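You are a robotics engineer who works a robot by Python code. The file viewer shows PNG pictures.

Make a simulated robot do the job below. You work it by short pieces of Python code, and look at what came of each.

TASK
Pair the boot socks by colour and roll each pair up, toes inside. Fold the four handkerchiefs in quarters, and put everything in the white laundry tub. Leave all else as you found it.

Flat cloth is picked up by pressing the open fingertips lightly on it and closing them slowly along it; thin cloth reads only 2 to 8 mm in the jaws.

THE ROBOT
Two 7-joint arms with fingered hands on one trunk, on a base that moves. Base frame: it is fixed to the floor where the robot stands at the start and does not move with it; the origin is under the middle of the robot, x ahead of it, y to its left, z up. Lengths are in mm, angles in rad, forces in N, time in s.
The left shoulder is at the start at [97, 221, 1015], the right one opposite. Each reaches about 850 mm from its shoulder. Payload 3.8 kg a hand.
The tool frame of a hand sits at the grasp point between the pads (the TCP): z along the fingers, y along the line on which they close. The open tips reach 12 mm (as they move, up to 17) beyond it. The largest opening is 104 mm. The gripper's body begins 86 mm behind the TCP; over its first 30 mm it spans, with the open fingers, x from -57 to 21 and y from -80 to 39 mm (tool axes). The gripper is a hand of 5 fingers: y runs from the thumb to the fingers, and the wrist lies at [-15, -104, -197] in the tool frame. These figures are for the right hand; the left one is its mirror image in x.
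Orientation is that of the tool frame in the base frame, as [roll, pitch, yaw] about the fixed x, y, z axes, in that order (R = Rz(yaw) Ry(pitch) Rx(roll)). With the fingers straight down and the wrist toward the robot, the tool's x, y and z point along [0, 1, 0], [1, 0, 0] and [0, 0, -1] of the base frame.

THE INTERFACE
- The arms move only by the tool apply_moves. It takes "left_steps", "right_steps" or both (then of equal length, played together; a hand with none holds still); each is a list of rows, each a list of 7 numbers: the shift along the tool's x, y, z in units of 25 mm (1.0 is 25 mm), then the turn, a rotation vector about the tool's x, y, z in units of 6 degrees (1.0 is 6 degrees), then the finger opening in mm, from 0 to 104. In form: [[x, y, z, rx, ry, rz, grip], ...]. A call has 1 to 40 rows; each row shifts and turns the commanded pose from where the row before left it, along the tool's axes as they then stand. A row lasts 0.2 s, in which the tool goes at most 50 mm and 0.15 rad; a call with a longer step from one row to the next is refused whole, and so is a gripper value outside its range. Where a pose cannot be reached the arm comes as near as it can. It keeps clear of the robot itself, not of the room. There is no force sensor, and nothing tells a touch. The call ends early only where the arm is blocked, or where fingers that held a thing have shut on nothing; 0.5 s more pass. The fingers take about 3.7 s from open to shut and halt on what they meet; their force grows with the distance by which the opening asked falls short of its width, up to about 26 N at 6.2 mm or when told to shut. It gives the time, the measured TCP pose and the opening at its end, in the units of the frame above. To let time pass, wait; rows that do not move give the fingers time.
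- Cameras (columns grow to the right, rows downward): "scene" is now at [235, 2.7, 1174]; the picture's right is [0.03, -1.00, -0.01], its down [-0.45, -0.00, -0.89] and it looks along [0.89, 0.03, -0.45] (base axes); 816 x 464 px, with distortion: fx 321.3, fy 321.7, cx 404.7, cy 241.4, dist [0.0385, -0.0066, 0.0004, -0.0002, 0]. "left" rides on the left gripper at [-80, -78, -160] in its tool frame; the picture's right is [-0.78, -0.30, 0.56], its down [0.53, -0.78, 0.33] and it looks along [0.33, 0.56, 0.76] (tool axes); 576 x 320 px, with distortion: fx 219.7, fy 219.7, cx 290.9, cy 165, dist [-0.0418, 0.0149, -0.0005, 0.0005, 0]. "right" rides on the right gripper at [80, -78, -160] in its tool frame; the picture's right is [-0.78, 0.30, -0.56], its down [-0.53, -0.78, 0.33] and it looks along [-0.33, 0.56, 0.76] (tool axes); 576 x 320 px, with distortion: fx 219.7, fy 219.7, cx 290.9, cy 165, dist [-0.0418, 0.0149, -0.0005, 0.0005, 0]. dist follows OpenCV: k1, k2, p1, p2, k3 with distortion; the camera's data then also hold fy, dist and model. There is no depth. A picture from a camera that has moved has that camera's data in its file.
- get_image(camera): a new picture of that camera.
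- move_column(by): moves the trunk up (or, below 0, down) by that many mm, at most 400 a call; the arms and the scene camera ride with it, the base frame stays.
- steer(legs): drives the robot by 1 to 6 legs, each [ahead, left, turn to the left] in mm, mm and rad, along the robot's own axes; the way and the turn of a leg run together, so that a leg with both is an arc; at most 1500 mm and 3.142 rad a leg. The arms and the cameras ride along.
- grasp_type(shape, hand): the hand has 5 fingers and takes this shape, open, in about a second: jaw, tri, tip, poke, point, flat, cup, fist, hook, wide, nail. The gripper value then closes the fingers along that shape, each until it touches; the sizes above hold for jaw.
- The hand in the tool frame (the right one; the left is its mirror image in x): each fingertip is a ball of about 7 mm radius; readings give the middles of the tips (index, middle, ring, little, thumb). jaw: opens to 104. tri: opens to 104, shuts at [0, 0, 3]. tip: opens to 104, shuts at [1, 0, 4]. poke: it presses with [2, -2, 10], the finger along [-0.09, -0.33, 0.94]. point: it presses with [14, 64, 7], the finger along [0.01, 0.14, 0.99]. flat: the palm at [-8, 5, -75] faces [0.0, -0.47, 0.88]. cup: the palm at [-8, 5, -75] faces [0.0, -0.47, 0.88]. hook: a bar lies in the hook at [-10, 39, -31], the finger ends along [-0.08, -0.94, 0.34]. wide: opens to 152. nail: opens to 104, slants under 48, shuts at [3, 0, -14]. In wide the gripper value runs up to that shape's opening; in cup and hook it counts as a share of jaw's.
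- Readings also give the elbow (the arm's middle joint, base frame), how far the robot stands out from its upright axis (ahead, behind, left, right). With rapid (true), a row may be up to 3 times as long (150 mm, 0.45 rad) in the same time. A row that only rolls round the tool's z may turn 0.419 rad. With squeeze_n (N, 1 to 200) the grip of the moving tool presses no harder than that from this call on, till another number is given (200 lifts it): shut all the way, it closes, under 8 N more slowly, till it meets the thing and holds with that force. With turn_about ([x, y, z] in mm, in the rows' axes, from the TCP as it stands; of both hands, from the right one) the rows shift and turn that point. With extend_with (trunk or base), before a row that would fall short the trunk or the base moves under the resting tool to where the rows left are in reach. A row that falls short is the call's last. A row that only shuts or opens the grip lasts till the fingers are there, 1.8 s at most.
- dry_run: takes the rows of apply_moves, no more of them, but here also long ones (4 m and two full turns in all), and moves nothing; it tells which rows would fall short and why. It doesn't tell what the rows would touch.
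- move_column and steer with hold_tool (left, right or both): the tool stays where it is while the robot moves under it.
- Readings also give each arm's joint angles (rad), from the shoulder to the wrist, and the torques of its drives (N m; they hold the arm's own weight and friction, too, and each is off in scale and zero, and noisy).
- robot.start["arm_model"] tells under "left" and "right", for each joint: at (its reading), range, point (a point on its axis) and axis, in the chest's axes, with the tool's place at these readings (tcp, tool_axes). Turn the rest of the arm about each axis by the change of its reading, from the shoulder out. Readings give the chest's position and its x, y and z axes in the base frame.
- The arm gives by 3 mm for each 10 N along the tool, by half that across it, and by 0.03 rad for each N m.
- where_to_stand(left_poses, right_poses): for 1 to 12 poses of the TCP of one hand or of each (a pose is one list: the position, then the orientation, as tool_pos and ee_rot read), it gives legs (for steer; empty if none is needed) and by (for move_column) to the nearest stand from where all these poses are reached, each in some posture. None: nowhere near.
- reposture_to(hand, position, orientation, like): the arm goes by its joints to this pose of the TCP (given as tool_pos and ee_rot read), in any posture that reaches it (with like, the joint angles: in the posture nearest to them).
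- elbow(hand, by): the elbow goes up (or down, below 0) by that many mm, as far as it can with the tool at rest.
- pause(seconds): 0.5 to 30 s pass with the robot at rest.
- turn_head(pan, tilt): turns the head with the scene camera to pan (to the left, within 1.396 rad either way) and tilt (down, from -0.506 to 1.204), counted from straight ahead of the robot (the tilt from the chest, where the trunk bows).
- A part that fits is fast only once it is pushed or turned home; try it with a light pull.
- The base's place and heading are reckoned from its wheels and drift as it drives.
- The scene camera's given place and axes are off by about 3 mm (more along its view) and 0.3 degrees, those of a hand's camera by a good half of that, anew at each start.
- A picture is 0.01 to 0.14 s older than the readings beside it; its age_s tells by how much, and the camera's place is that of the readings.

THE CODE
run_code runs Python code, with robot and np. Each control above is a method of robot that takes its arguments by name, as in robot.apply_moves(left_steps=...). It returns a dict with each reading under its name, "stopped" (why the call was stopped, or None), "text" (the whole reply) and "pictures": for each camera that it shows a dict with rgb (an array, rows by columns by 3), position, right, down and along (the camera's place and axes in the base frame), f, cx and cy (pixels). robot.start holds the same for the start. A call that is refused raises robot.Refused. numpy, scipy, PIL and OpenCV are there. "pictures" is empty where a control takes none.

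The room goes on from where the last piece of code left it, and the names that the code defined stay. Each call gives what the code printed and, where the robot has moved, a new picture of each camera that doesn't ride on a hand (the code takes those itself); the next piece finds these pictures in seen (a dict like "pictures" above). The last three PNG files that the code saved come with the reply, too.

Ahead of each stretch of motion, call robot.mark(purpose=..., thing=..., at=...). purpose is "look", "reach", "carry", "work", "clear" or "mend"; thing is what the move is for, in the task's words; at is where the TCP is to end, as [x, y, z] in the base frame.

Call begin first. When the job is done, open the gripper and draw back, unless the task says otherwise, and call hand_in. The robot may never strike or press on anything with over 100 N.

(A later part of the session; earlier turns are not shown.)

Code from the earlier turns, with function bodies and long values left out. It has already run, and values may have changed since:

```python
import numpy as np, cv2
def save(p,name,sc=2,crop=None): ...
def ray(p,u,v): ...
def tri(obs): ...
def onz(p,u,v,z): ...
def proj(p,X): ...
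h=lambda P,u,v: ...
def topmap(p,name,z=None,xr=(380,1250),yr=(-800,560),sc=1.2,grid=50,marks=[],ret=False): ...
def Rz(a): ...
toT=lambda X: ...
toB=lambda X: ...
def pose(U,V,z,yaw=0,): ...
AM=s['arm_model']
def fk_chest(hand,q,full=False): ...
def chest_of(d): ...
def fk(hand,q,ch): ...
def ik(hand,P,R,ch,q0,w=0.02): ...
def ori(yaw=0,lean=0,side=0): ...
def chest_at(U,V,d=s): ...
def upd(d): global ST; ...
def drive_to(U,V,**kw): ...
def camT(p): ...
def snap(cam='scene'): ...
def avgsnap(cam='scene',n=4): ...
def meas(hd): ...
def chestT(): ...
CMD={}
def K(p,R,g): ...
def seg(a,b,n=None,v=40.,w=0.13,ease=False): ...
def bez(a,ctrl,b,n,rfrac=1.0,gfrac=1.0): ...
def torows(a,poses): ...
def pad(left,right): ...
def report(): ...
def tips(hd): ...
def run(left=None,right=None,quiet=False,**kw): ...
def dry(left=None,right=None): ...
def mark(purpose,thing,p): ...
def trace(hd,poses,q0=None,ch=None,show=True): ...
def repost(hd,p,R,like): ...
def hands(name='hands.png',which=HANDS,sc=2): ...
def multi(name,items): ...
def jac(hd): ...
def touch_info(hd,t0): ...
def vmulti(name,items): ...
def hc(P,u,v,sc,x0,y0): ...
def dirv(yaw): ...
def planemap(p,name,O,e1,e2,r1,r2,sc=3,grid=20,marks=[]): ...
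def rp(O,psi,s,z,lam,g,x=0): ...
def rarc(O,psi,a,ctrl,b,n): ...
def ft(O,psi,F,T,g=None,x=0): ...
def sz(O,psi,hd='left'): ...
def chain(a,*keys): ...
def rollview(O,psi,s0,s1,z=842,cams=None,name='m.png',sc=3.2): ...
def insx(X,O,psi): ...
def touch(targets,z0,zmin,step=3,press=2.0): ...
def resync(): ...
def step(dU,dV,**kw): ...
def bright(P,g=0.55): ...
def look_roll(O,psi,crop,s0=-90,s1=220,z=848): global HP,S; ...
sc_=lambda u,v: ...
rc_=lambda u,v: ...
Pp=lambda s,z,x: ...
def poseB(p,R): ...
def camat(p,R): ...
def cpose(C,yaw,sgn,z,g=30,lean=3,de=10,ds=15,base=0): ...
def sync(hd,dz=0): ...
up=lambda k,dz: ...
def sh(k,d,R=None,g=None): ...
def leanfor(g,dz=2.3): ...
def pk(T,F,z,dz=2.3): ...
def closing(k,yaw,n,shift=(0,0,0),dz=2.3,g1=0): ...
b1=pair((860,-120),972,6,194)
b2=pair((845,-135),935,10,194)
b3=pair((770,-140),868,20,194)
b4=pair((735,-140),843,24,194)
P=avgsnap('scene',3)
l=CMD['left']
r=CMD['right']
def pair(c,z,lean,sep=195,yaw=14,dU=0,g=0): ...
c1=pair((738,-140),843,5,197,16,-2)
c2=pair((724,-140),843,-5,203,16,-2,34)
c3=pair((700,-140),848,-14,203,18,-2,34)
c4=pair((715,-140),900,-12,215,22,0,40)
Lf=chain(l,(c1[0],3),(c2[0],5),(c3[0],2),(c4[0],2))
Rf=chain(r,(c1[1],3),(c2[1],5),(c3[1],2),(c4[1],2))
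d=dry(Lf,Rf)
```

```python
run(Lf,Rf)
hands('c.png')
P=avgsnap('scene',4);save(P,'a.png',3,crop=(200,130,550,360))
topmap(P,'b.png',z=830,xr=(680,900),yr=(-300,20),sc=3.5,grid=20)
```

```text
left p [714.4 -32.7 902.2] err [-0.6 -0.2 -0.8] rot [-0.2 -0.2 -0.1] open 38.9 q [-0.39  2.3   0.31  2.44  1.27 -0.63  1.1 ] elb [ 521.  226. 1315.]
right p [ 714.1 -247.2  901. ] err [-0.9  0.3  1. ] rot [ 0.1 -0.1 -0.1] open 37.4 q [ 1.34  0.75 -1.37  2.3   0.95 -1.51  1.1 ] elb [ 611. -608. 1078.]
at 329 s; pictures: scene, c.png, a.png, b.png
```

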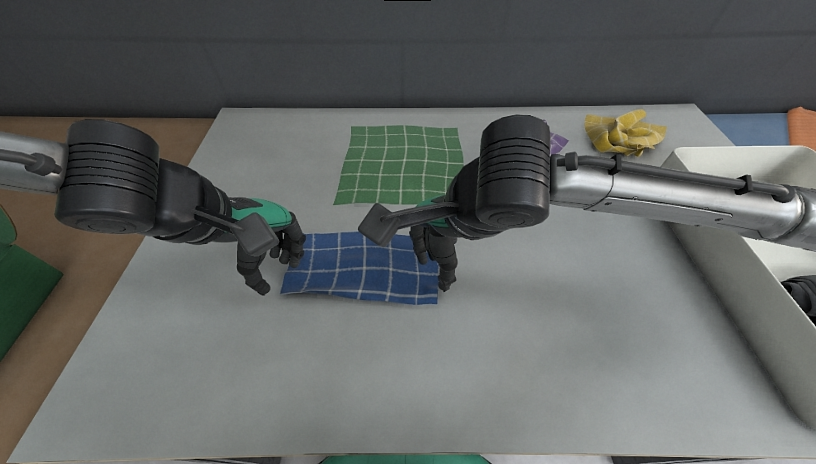

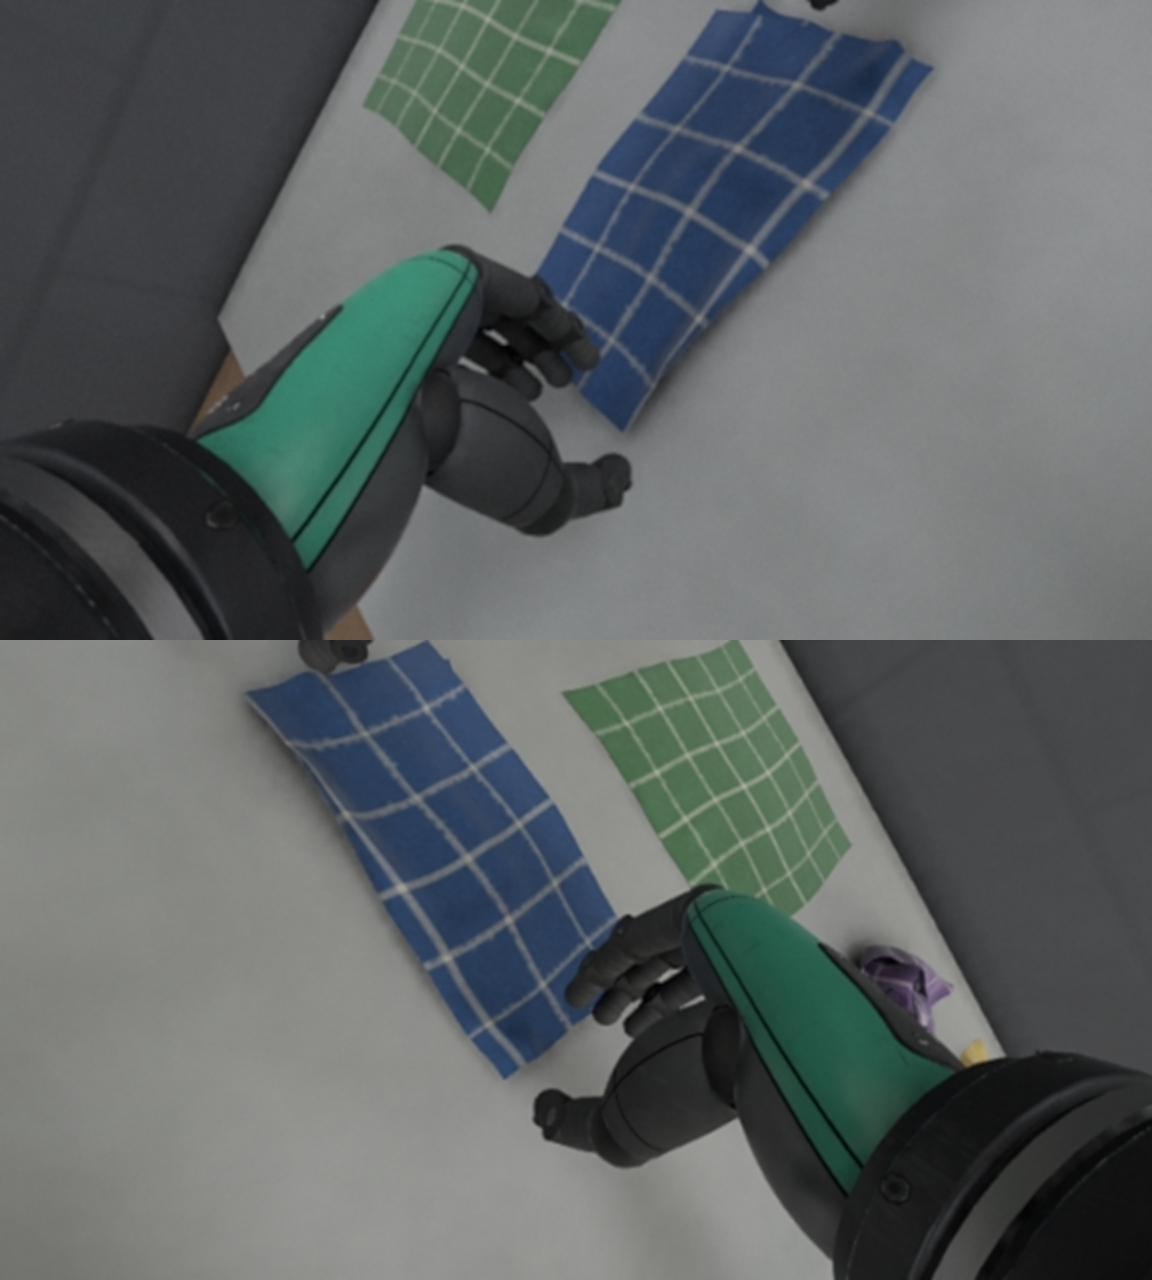

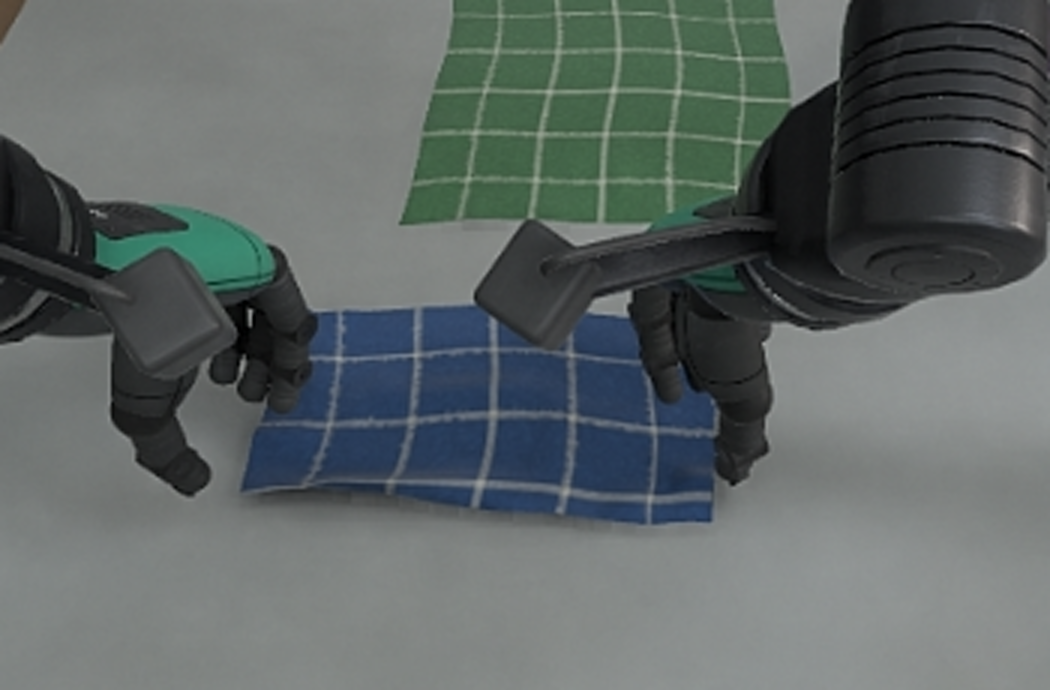

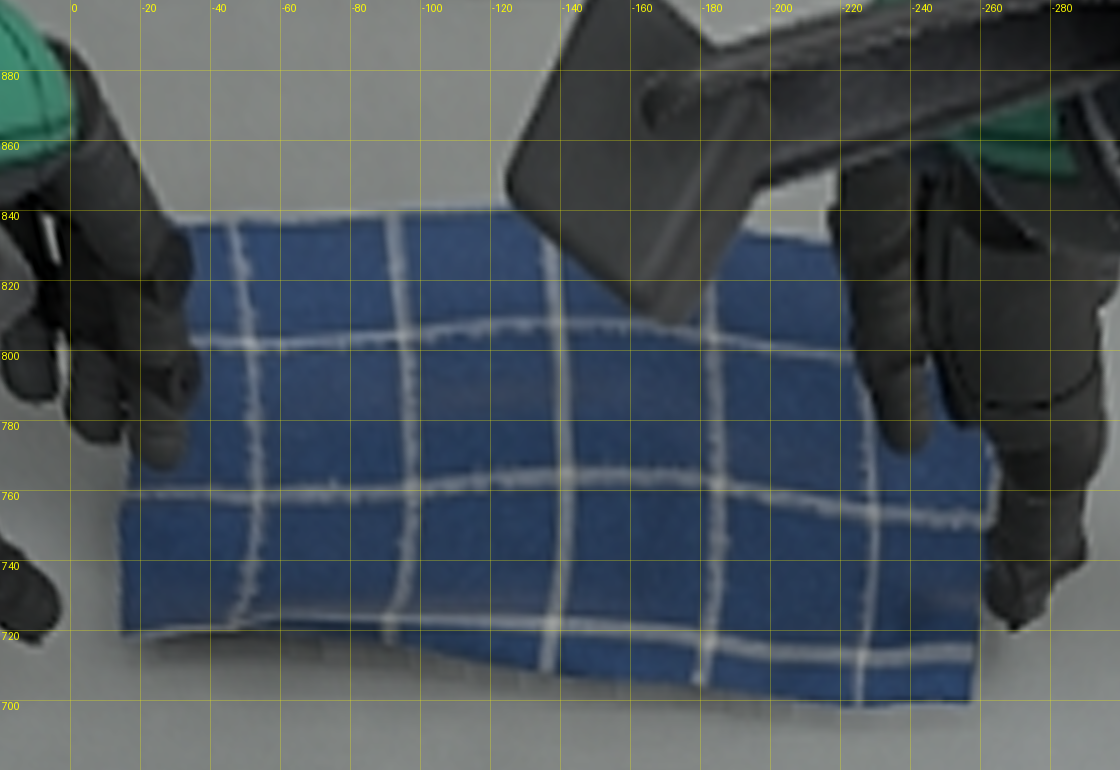

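```python
l=CMD['left'];r=CMD['right']
pr,yr=pk((767,-177),(767,-102),834.5,dz=1.7)
lw=K((815,75,945),ori(-55,-5),50)
Rf=bez(r,[(745,-185,915)],up(pr,22),10)+chain(up(pr,22),(up(pr,9),1),(pr,2))
Lf=seg(l,lw,6)
t=trace('right',Rf[3::3]);t=trace('left',Lf[-1:])
mark('reach','blue handkerchief',pr[0])
run(Lf,Rf)
print(tips('right').round(1)[[0,1,2,4]].tolist())
hands('c.png')
P=avgsnap('scene',4);save(P,'a.png',3,crop=(200,130,550,360))
```

```text
[ 738. -199.  900.] e 0 0 q [ 1.33  0.69 -1.36  2.15  1.06 -1.23  0.59] margin 0.36 elbow [ 621. -592. 1073.]
[ 754. -166.  884.] e 0 0 q [ 1.3   0.61 -1.36  1.98  1.22 -1.07  0.11] margin 0.53 elbow [ 629. -572. 1060.]
[ 767. -140.  856.] e 0 0 q [ 1.23  0.5  -1.34  1.76  1.44 -1.03 -0.44] margin 0.75 elbow [ 636. -543. 1039.]
[ 767. -140.  834.] e 0 0 q [ 1.2   0.49 -1.36  1.74  1.42 -0.99 -0.47] margin 0.78 elbow [ 632. -542. 1030.]
[815.  75. 945.] e 0 0 q [-0.6   1.87  0.61  1.91  2.03 -0.87 -0.58] margin 0.55 elbow [ 483.  289. 1214.]
left p [813.9  74.8 945.9] err [-1.1 -0.2  0.9] rot [ 0.1 -0.1 -0.1] open 49.7 q [-0.47  1.94  0.43  1.92  2.13 -0.81 -0.63] elb [ 485.  282. 1237.]
right p [ 767.3 -138.8  838.7] err [0.3 0.7 4.2] rot [ 0.1 -0.1 -0.2] open 60.1 q [ 1.24  0.5  -1.39  1.74  1.44 -0.97 -0.46] elb [ 637. -543. 1038.]
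[[762.0, -101.3, 836.3], [778.5, -101.5, 835.8], [796.2, -102.3, 839.7], [767.7, -176.8, 834.7]]
at 332 s; pictures: scene, c.png, a.png
```

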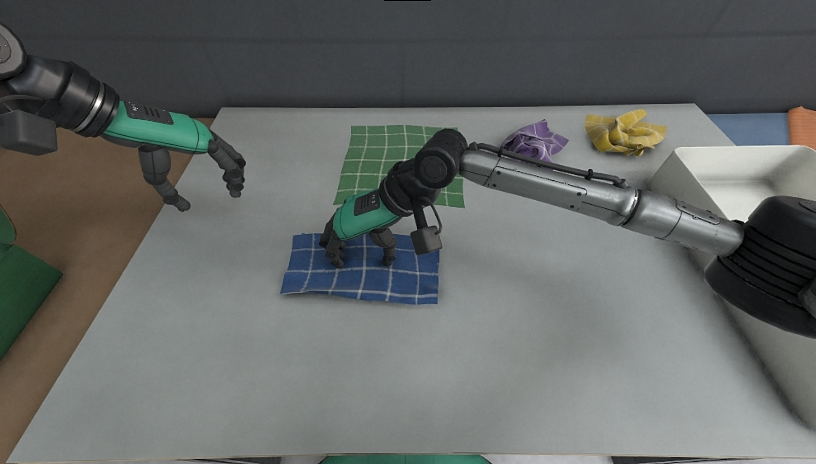

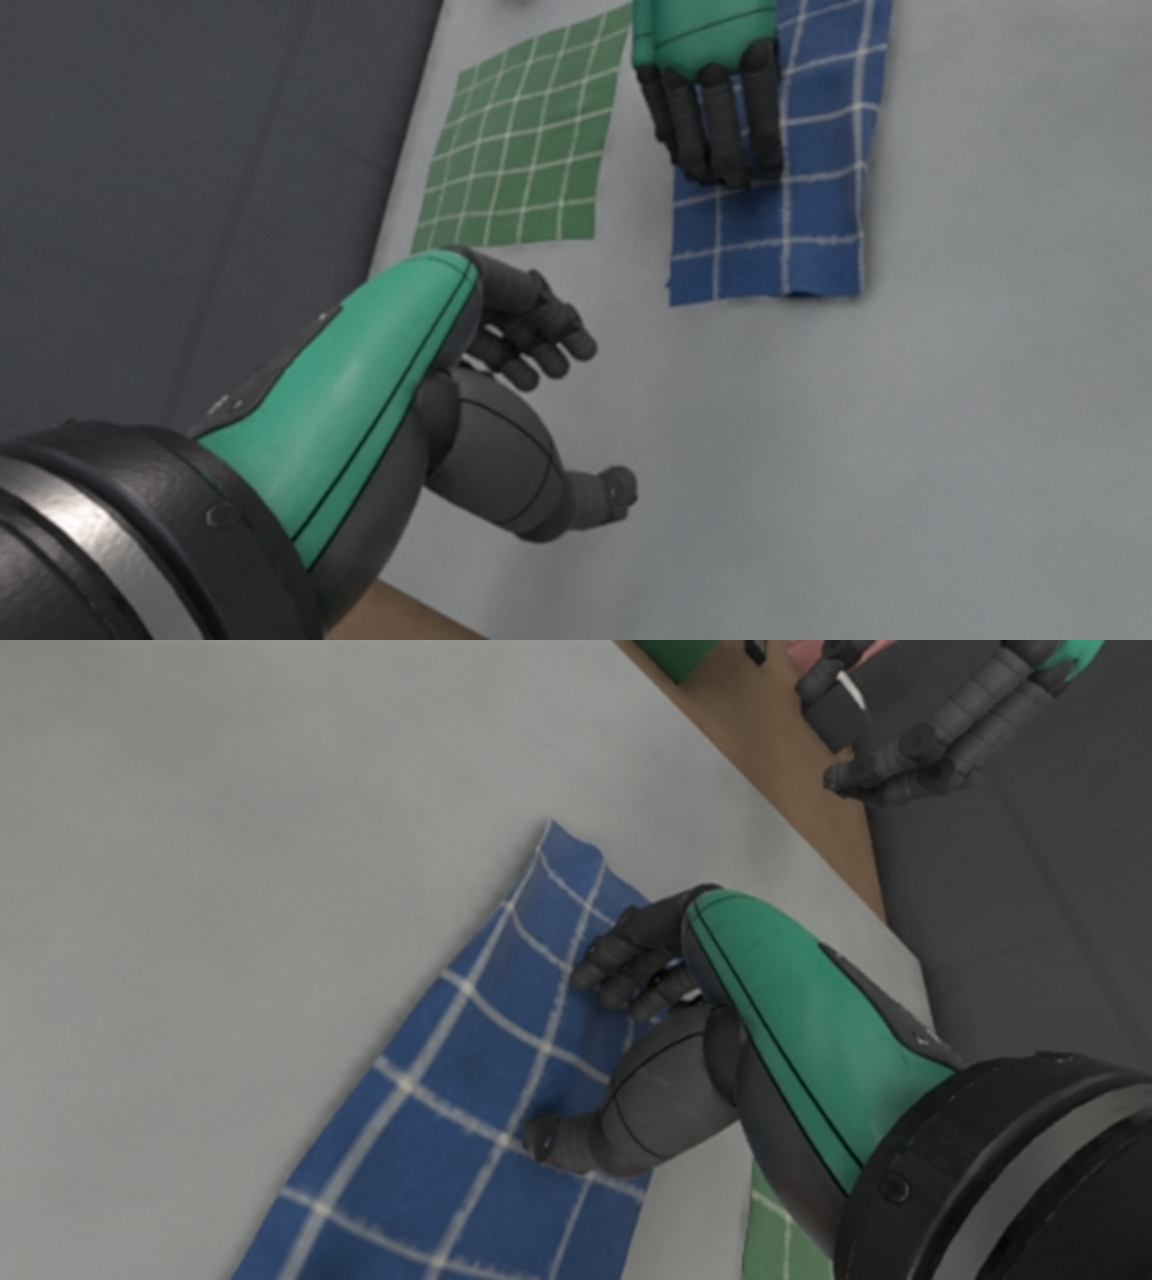

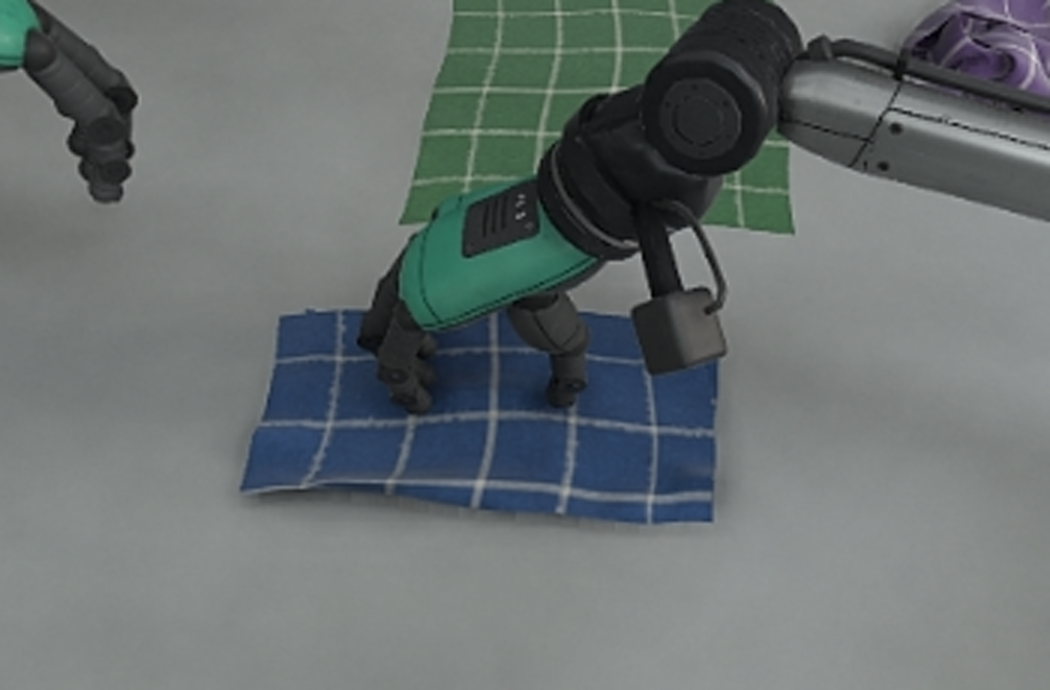

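```python
r=CMD['right']
Rc=closing(sh(r,(0,0,-0.5)),yr,12,(0,0,-0.5),dz=1.3)
P0=P
run(right=Rc[:5])
print(tips('right').round(1)[[0,1,2,4]].tolist())
P=avgsnap('scene',4);topmap(P,'b.png',z=830,xr=(680,900),yr=(-300,20),sc=3.5,grid=20)
hands('c.png',('right',))
```

```text
left p [814.3  74.8 945.7] err [-0.7 -0.2  0.7] rot [ 0.1 -0.1 -0.1] open 49.7 q [-0.46  1.94  0.43  1.92  2.13 -0.81 -0.63] elb [ 485.  282. 1237.]
right p [ 767.3 -138.9  837. ] err [0.3 0.6 3.2] rot [ 0.  -0.1 -0.2] open 29.9 q [ 1.24  0.5  -1.39  1.74  1.44 -0.97 -0.46] elb [ 635. -544. 1038.]
[[761.9, -118.7, 834.4], [778.9, -117.2, 834.9], [795.1, -120.0, 837.5], [766.4, -154.9, 835.7]]
at 334 s; pictures: scene, b.png, c.png
```

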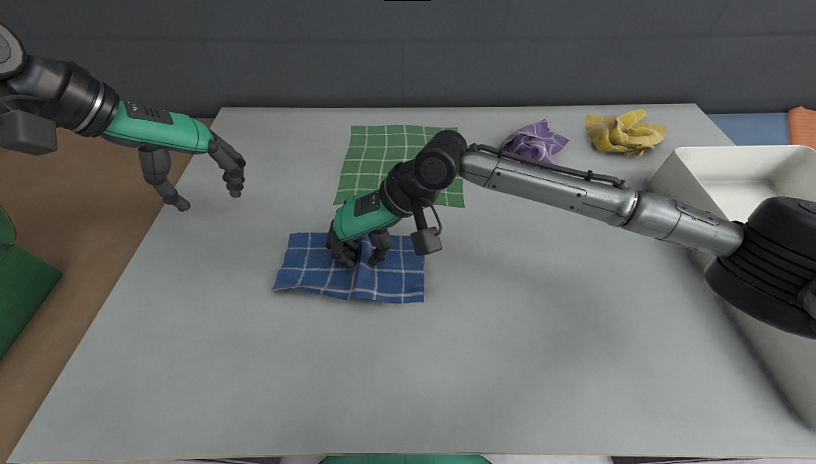

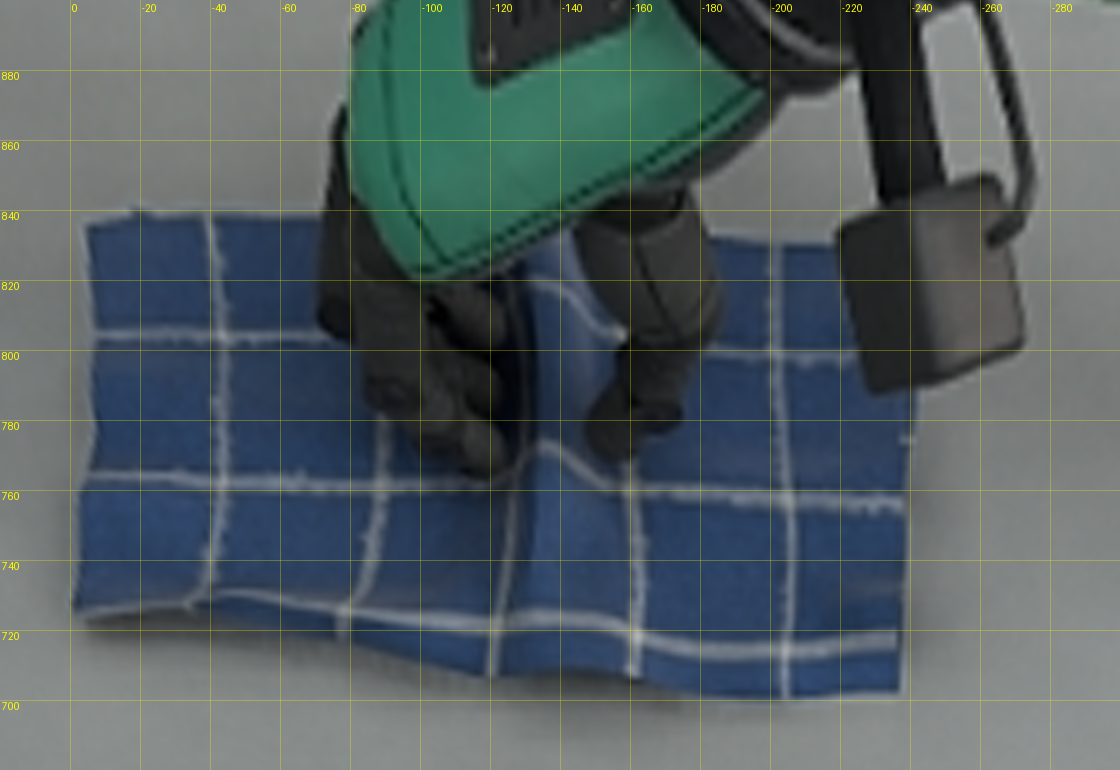

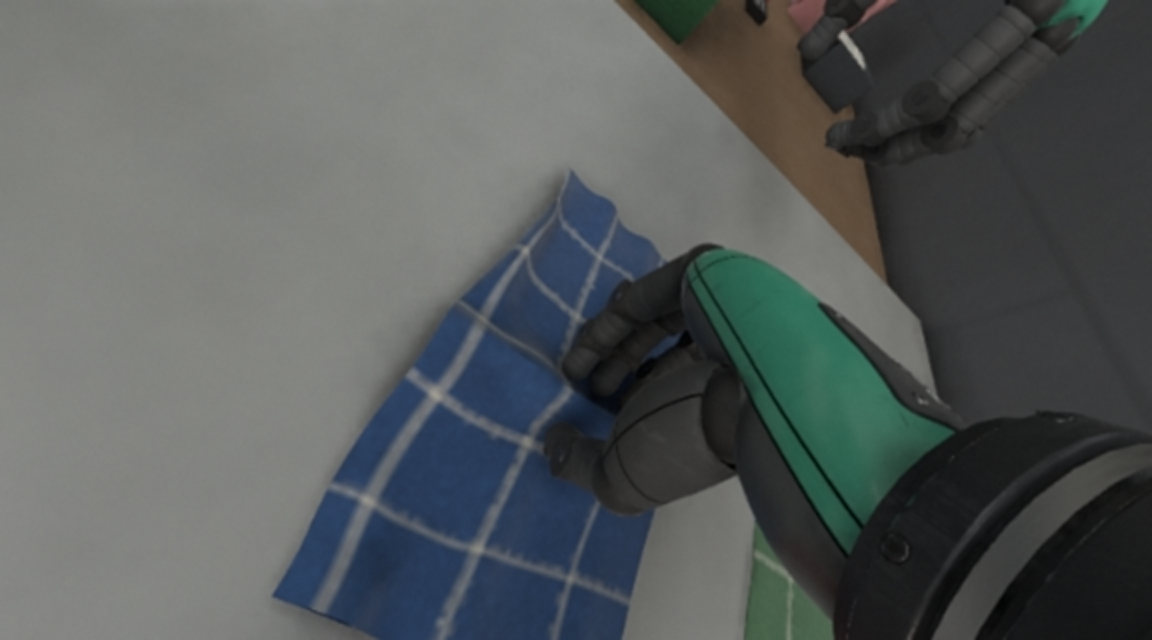

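```python
r=CMD['right']
k1,_=pk((767,-157),(767,-90),836,dz=3.5)
k2,_=pk((767,-157),(767,-90),834,dz=-1.0)
Rc=chain(r,(k1,5),(k2,1))+closing(k2,90,10,(0,-21,-0.5),dz=0.3)
run(right=Rc[:11])
print(tips('right').round(1)[[0,1,2,4]].tolist())
P=avgsnap('scene',4);topmap(P,'b.png',z=830,xr=(680,900),yr=(-300,20),sc=3.5,grid=20)
hands('c.png',('right',))
```

```text
left p [814.4  74.8 945.7] err [-0.6 -0.2  0.7] rot [ 0.1 -0.1 -0.1] open 49.7 q [-0.47  1.94  0.43  1.92  2.13 -0.81 -0.63] elb [ 485.  282. 1237.]
right p [ 767.5 -133.8  836.4] err [0.5 0.2 2.6] rot [ 0.4 -0.1  0.1] open 25.9 q [ 1.25  0.48 -1.41  1.73  1.44 -0.97 -0.45] elb [ 640. -538. 1041.]
[[761.5, -117.8, 832.8], [779.1, -115.1, 833.7], [795.2, -118.1, 837.4], [765.9, -145.7, 835.2]]
at 336 s; pictures: scene, b.png, c.png
```

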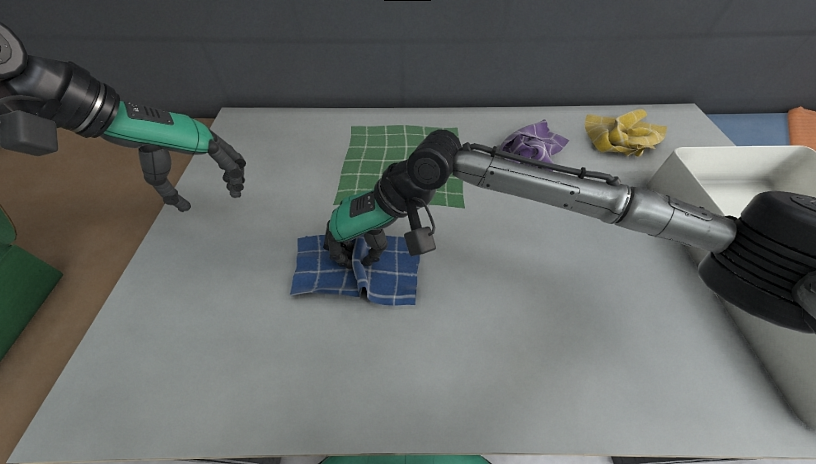

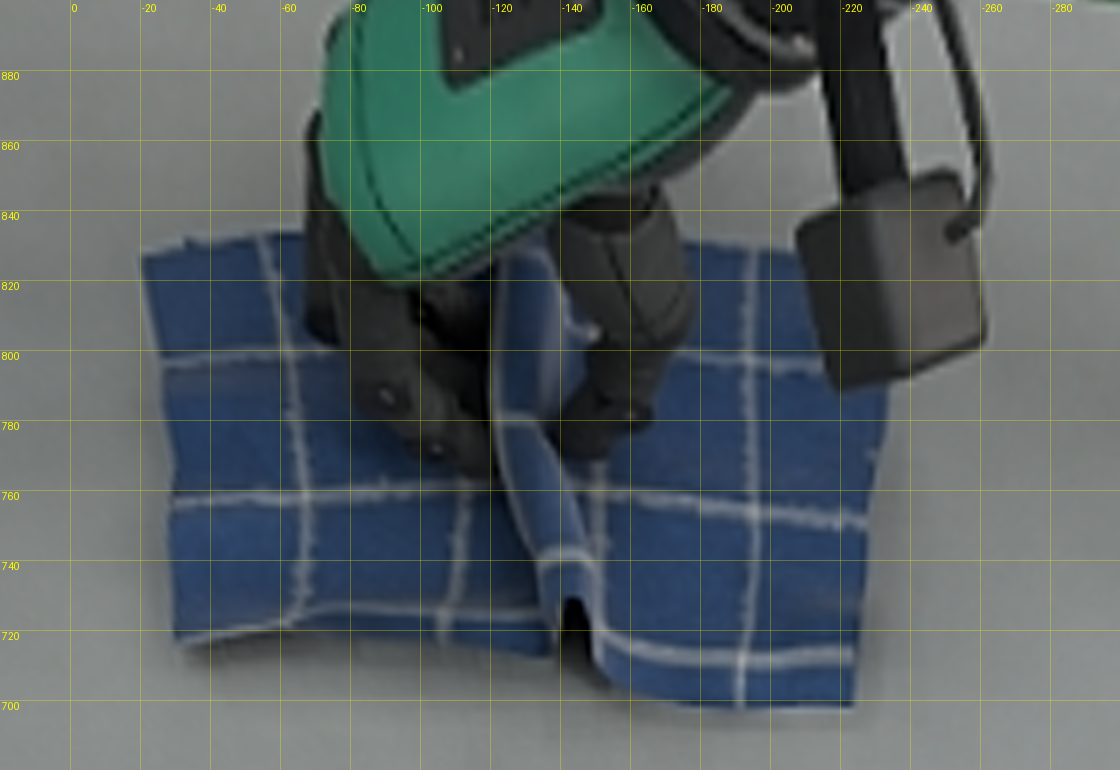

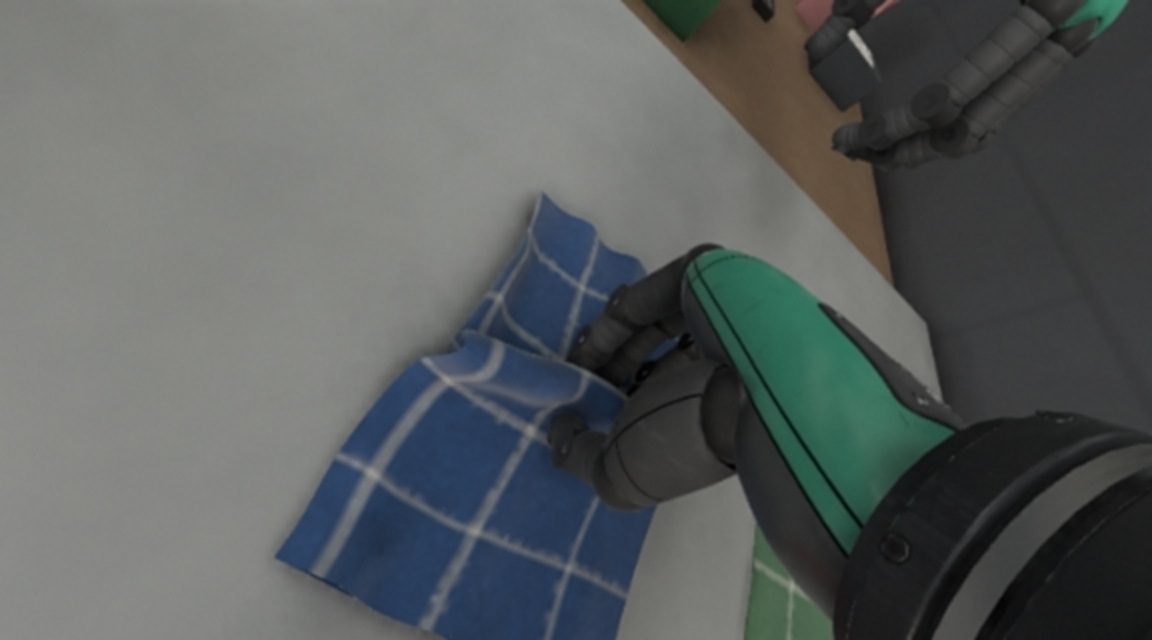

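```python
run(right=Rc[11:]+Rc[-1:]*2)
r=CMD['right']
u1=sh(r,(0,0,25));u2=K(r[0]+[0,-15,100],ori(86,2),0);u3=K(r[0]+[10,-90,165],ori(70,3),0)
mark('carry','blue handkerchief',(795,-785,846))
run(right=chain(r,(u1,2),(u2,3),(u3,3)))
hands('c.png')
P=avgsnap('scene',4);save(P,'a.png',4,crop=(300,100,560,330))
```

```text
left p [814.2  74.8 945.7] err [-0.8 -0.2  0.7] rot [ 0.1 -0.1 -0.1] open 49.7 q [-0.47  1.94  0.43  1.92  2.13 -0.81 -0.63] elb [ 485.  282. 1237.]
right p [ 767.3 -143.4  837. ] err [0.3 1.1 3.5] rot [ 0.1 -0.1 -0. ] open 9.7 q [ 1.25  0.51 -1.4   1.75  1.45 -0.97 -0.46] elb [ 636. -546. 1041.]
left p [814.3  74.6 945.6] err [-0.7 -0.4  0.6] rot [ 0.1 -0.1 -0.1] open 49.7 q [-0.47  1.94  0.43  1.92  2.13 -0.81 -0.63] elb [ 485.  282. 1236.]
right p [ 776.4 -234.9  999.7] err [-0.6 -0.4  1.2] rot [ 0.3 -0.1  0.1] open 6.5 q [ 1.43  0.85 -1.17  2.07  1.54 -1.13 -0.05] elb [ 601. -630. 1109.]
at 341 s; pictures: scene, c.png, a.png
```

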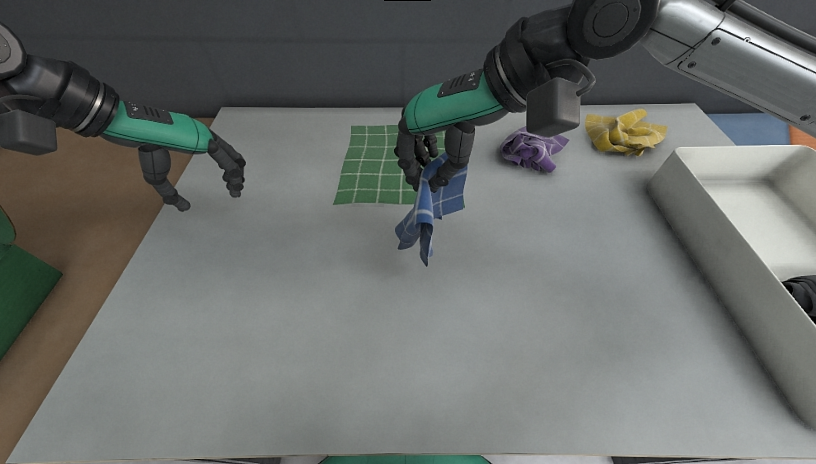

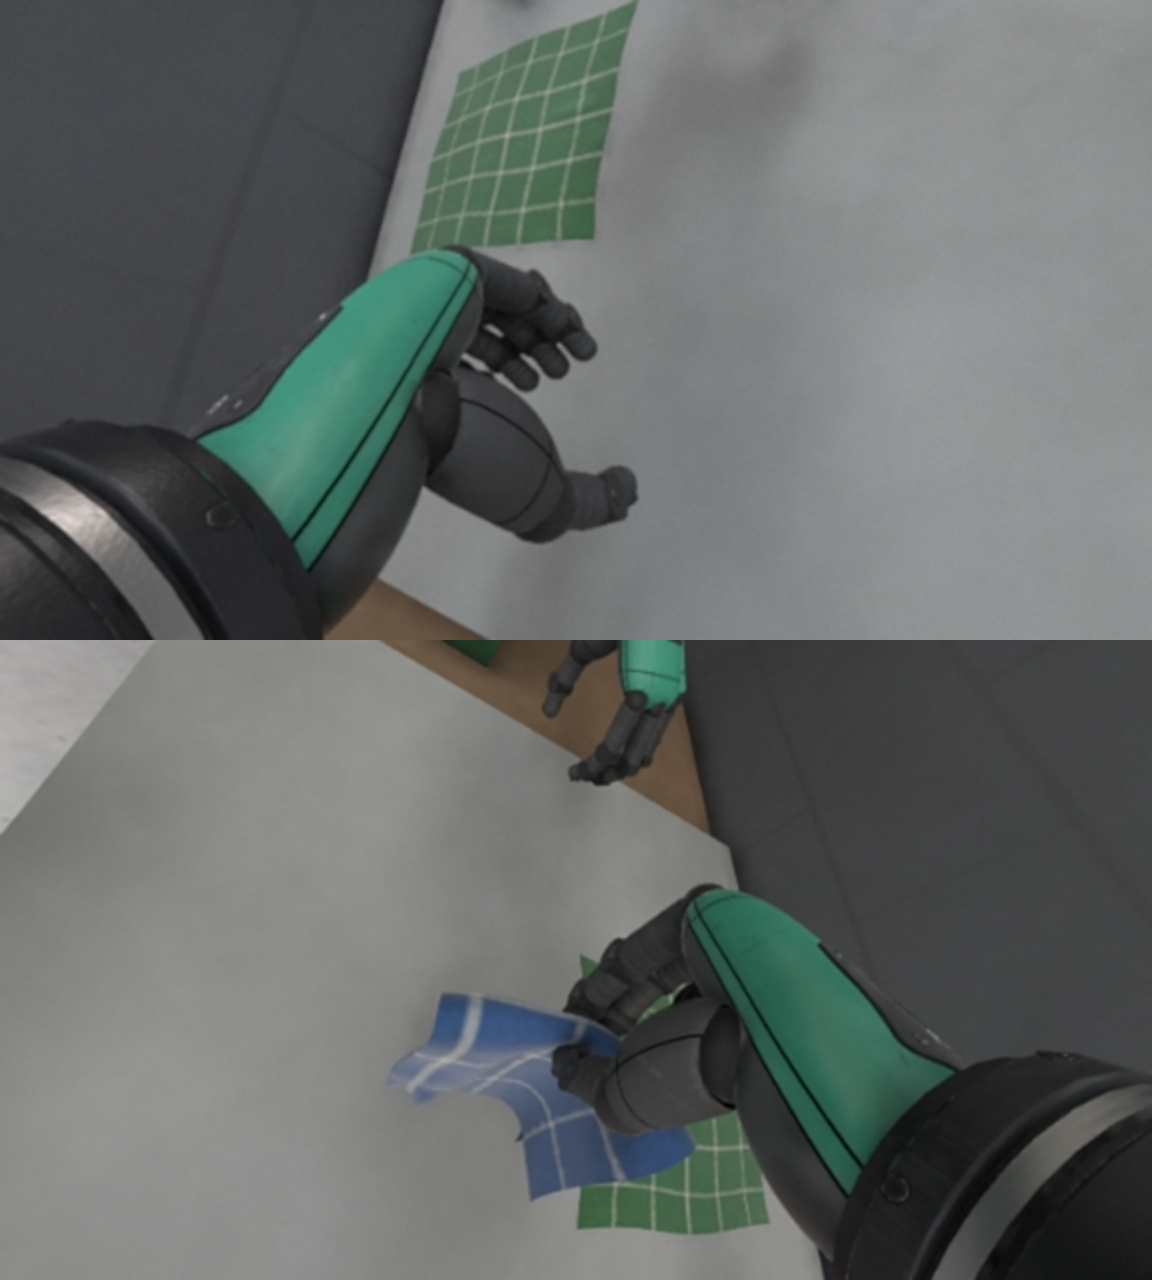

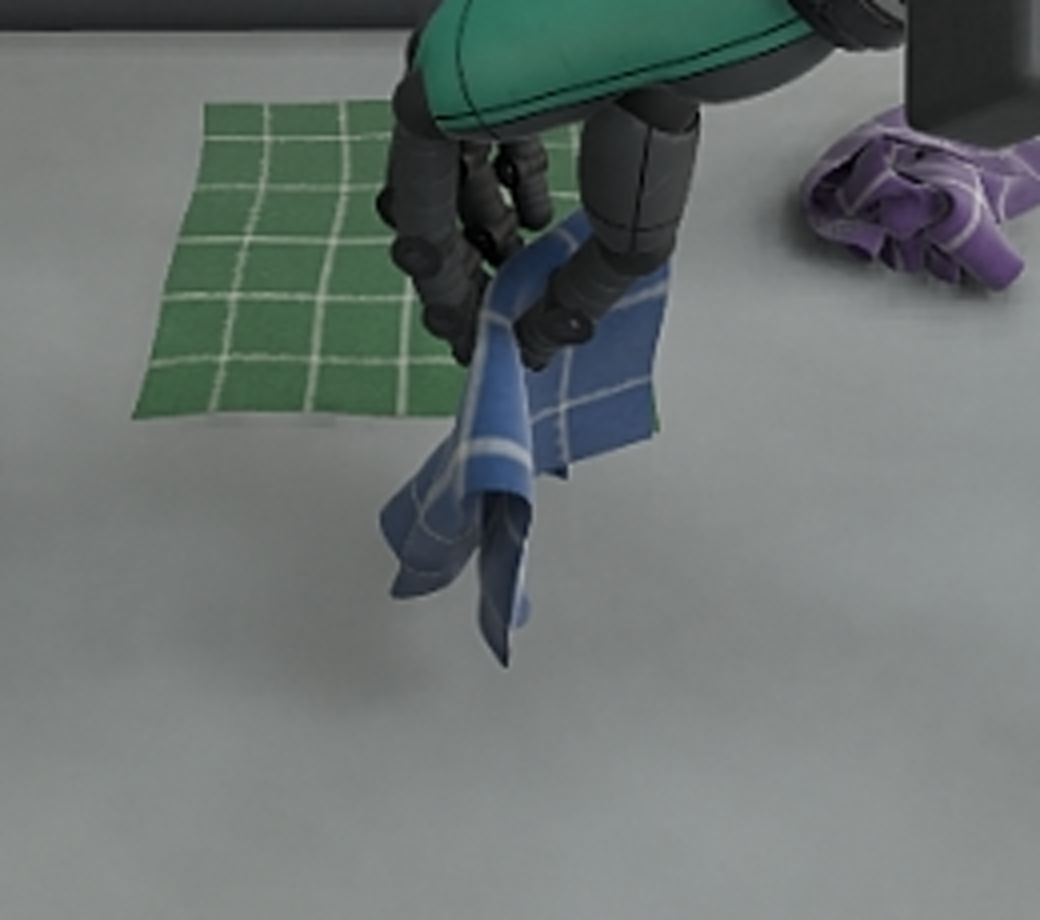

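```python
r=CMD['right']
v1=K((905,-785,1000),ori(0,30),0)
Rf=bez(r,[(850,-480,1075),(910,-780,1085)],v1,16,rfrac=0.85)
t=trace('right',Rf[3::4]);print([k[0].round().tolist() for k in Rf[9:]])
run(right=Rf)
hands('c.png',('right',))
P=avgsnap('scene',4);save(P,'a.png',5,crop=(620,60,816,260))
```

```text
[ 816. -374. 1034.] e 0 0 q [ 1.41  1.3  -1.08  2.17  1.59 -0.95 -0.04] margin 0.35 elbow [ 494. -702. 1137.]
[ 851. -516. 1055.] e 0 0 q [ 1.4   1.62 -1.11  2.09  1.63 -0.72 -0.05] margin 0.43 elbow [ 408. -720. 1163.]
[ 883. -661. 1058.] e 0 0 q [ 1.37  1.73 -1.18  1.88  1.58 -0.49  0.03] margin 0.63 elbow [ 376. -720. 1172.]
[ 905. -785. 1000.] e 0 0 q [ 1.37  1.65 -1.36  1.5   2.07 -0.31 -0.51] margin 0.79 elbow [ 399. -721. 1158.]
[[868.0, -589.0, 1060.0], [876.0, -625.0, 1060.0], [883.0, -661.0, 1058.0], [891.0, -697.0, 1054.0], [898.0, -733.0, 1046.0], [903.0, -766.0, 1030.0], [905.0, -785.0, 1000.0]]
left p [814.4  74.8 945.7] err [-0.6 -0.2  0.7] rot [ 0.1 -0.1 -0.1] open 49.7 q [-0.46  1.94  0.43  1.92  2.13 -0.81 -0.62] elb [ 485.  282. 1236.]
right p [ 903.3 -785.7 1000.9] err [-1.7 -0.7  0.9] rot [-0.  -0.1 -0.4] open 6.5 q [ 1.27  1.66 -1.27  1.51  2.08 -0.3  -0.5 ] elb [ 397. -720. 1161.]
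at 346 s; pictures: scene, c.png, a.png
```

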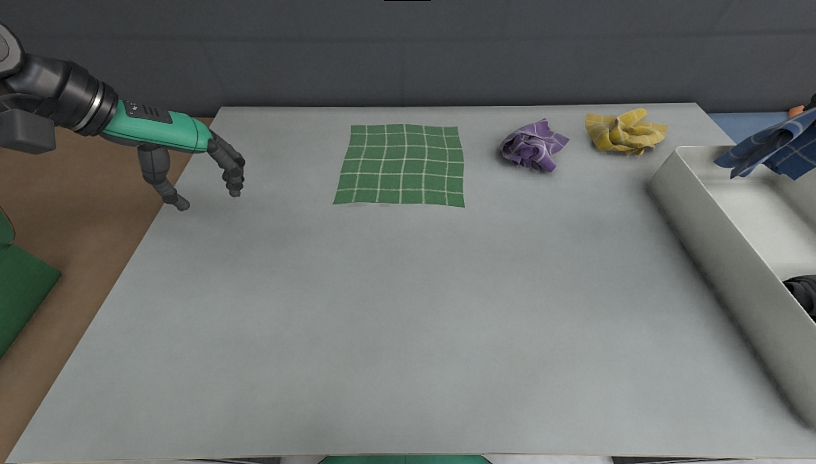

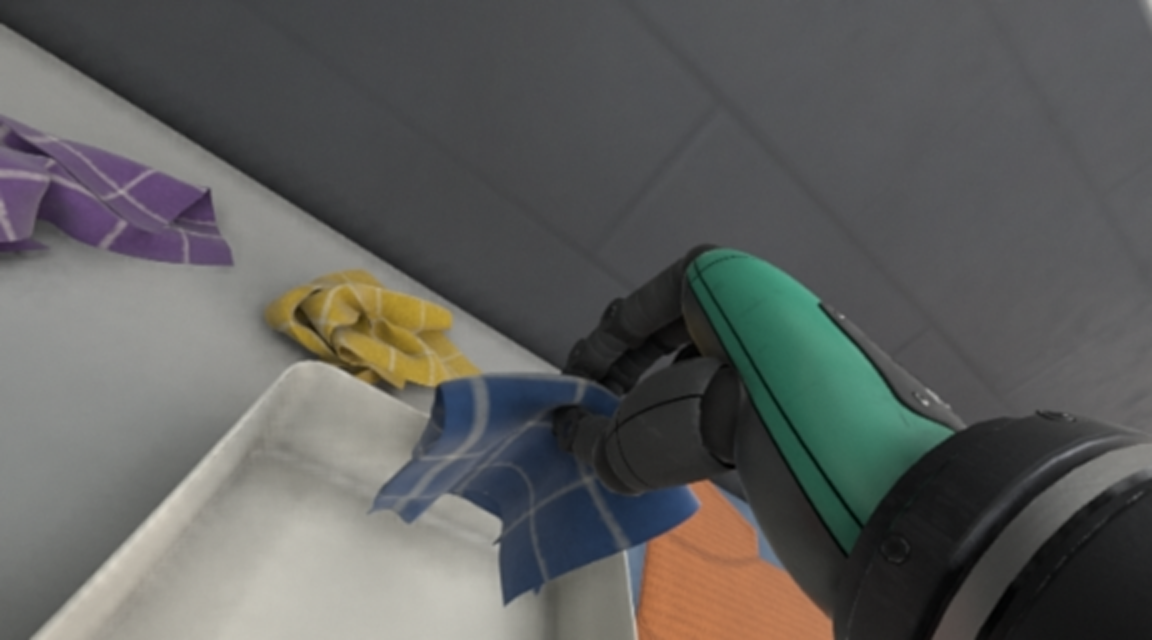

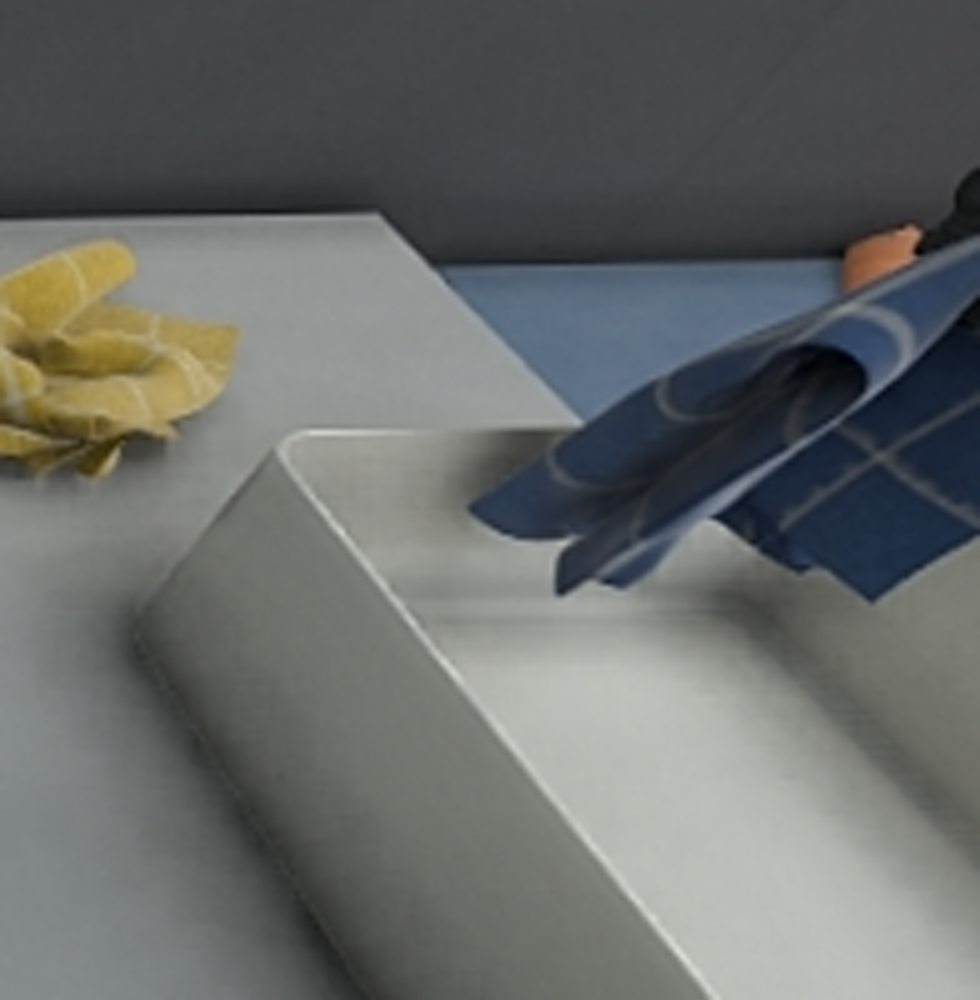

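```python
R=avgsnap('right',3)
print(tri([(R,372/2,512/2),(P,620+557/5,60+595/5)]))
print(tri([(R,504/2,604/2),(P,620+873/5,60+603/5)]))
print(tri([(R,410/2,523/2),(P,620+622/5,60+590/5)]))
print(tri([(R,440/2,385/2),(P,620+820/5,60+350/5)]))
print(tri([(R,300/2,363/2),(P,620+290/5,60+435/5)]))
```

```text
(array([ 887.44729934, -745.10620058,  904.28963409]), [2.0, 2.0])
(array([ 862.47364094, -811.98575225,  920.18635248]), [0.1, 0.1])
(array([ 887.48427094, -763.20694733,  906.79850905]), [2.6, 2.6])
(array([ 875.36783251, -729.68014059, 1001.89298406]), [0.0, 0.0])
(array([ 943.13864552, -678.94449056,  919.03307925]), [4.2, 4.2])
at 347 s; pictures: none, as the robot has not moved
```

```python
r=CMD['right']
w1=K((920,-785,960),ori(0,30),0);w2=K((920,-785,926),ori(0,30),0);w3=K((870,-785,890),ori(0,28),0);w4=K((820,-785,864),ori(0,24),0);w5=K((780,-785,848),ori(0,18),0)
Rf=chain(r,(w1,2),(w2,2),(w3,3),(w4,3),(w5,3))
d=dry(right=Rf)
run(right=Rf)
print(tips('right').round(1)[[0,1,2,4]].tolist())
hands('c.png',('right',))
P=avgsnap('scene',4);save(P,'a.png',5,crop=(620,120,816,320))
```

```text
every row is in reach
right fingertips at the last pose, as now bent (base frame): [[931.0, -600.0, 848.0], [933.0, -617.0, 848.0], [933.0, -634.0, 849.0], [933.0, -649.0, 861.0], [917.0, -609.0, 845.0]]
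left p [814.5  74.6 945.6] err [-0.5 -0.4  0.6] rot [ 0.1 -0.1 -0.1] open 49.7 q [-0.46  1.94  0.43  1.92  2.13 -0.81 -0.63] elb [ 486.  282. 1237.]
right p [ 777.8 -784.6  849. ] err [-2.2  0.4  1. ] rot [0.3 0.1 0.1] open 5.8 q [ 1.49  1.85 -1.85  1.67  2.46 -0.21 -0.97] elb [ 339. -716. 1158.]
[[787.0, -778.0, 848.6], [786.4, -795.4, 848.9], [783.3, -813.0, 849.8], [771.8, -784.9, 844.9]]
at 350 s; pictures: scene, c.png, a.png
```

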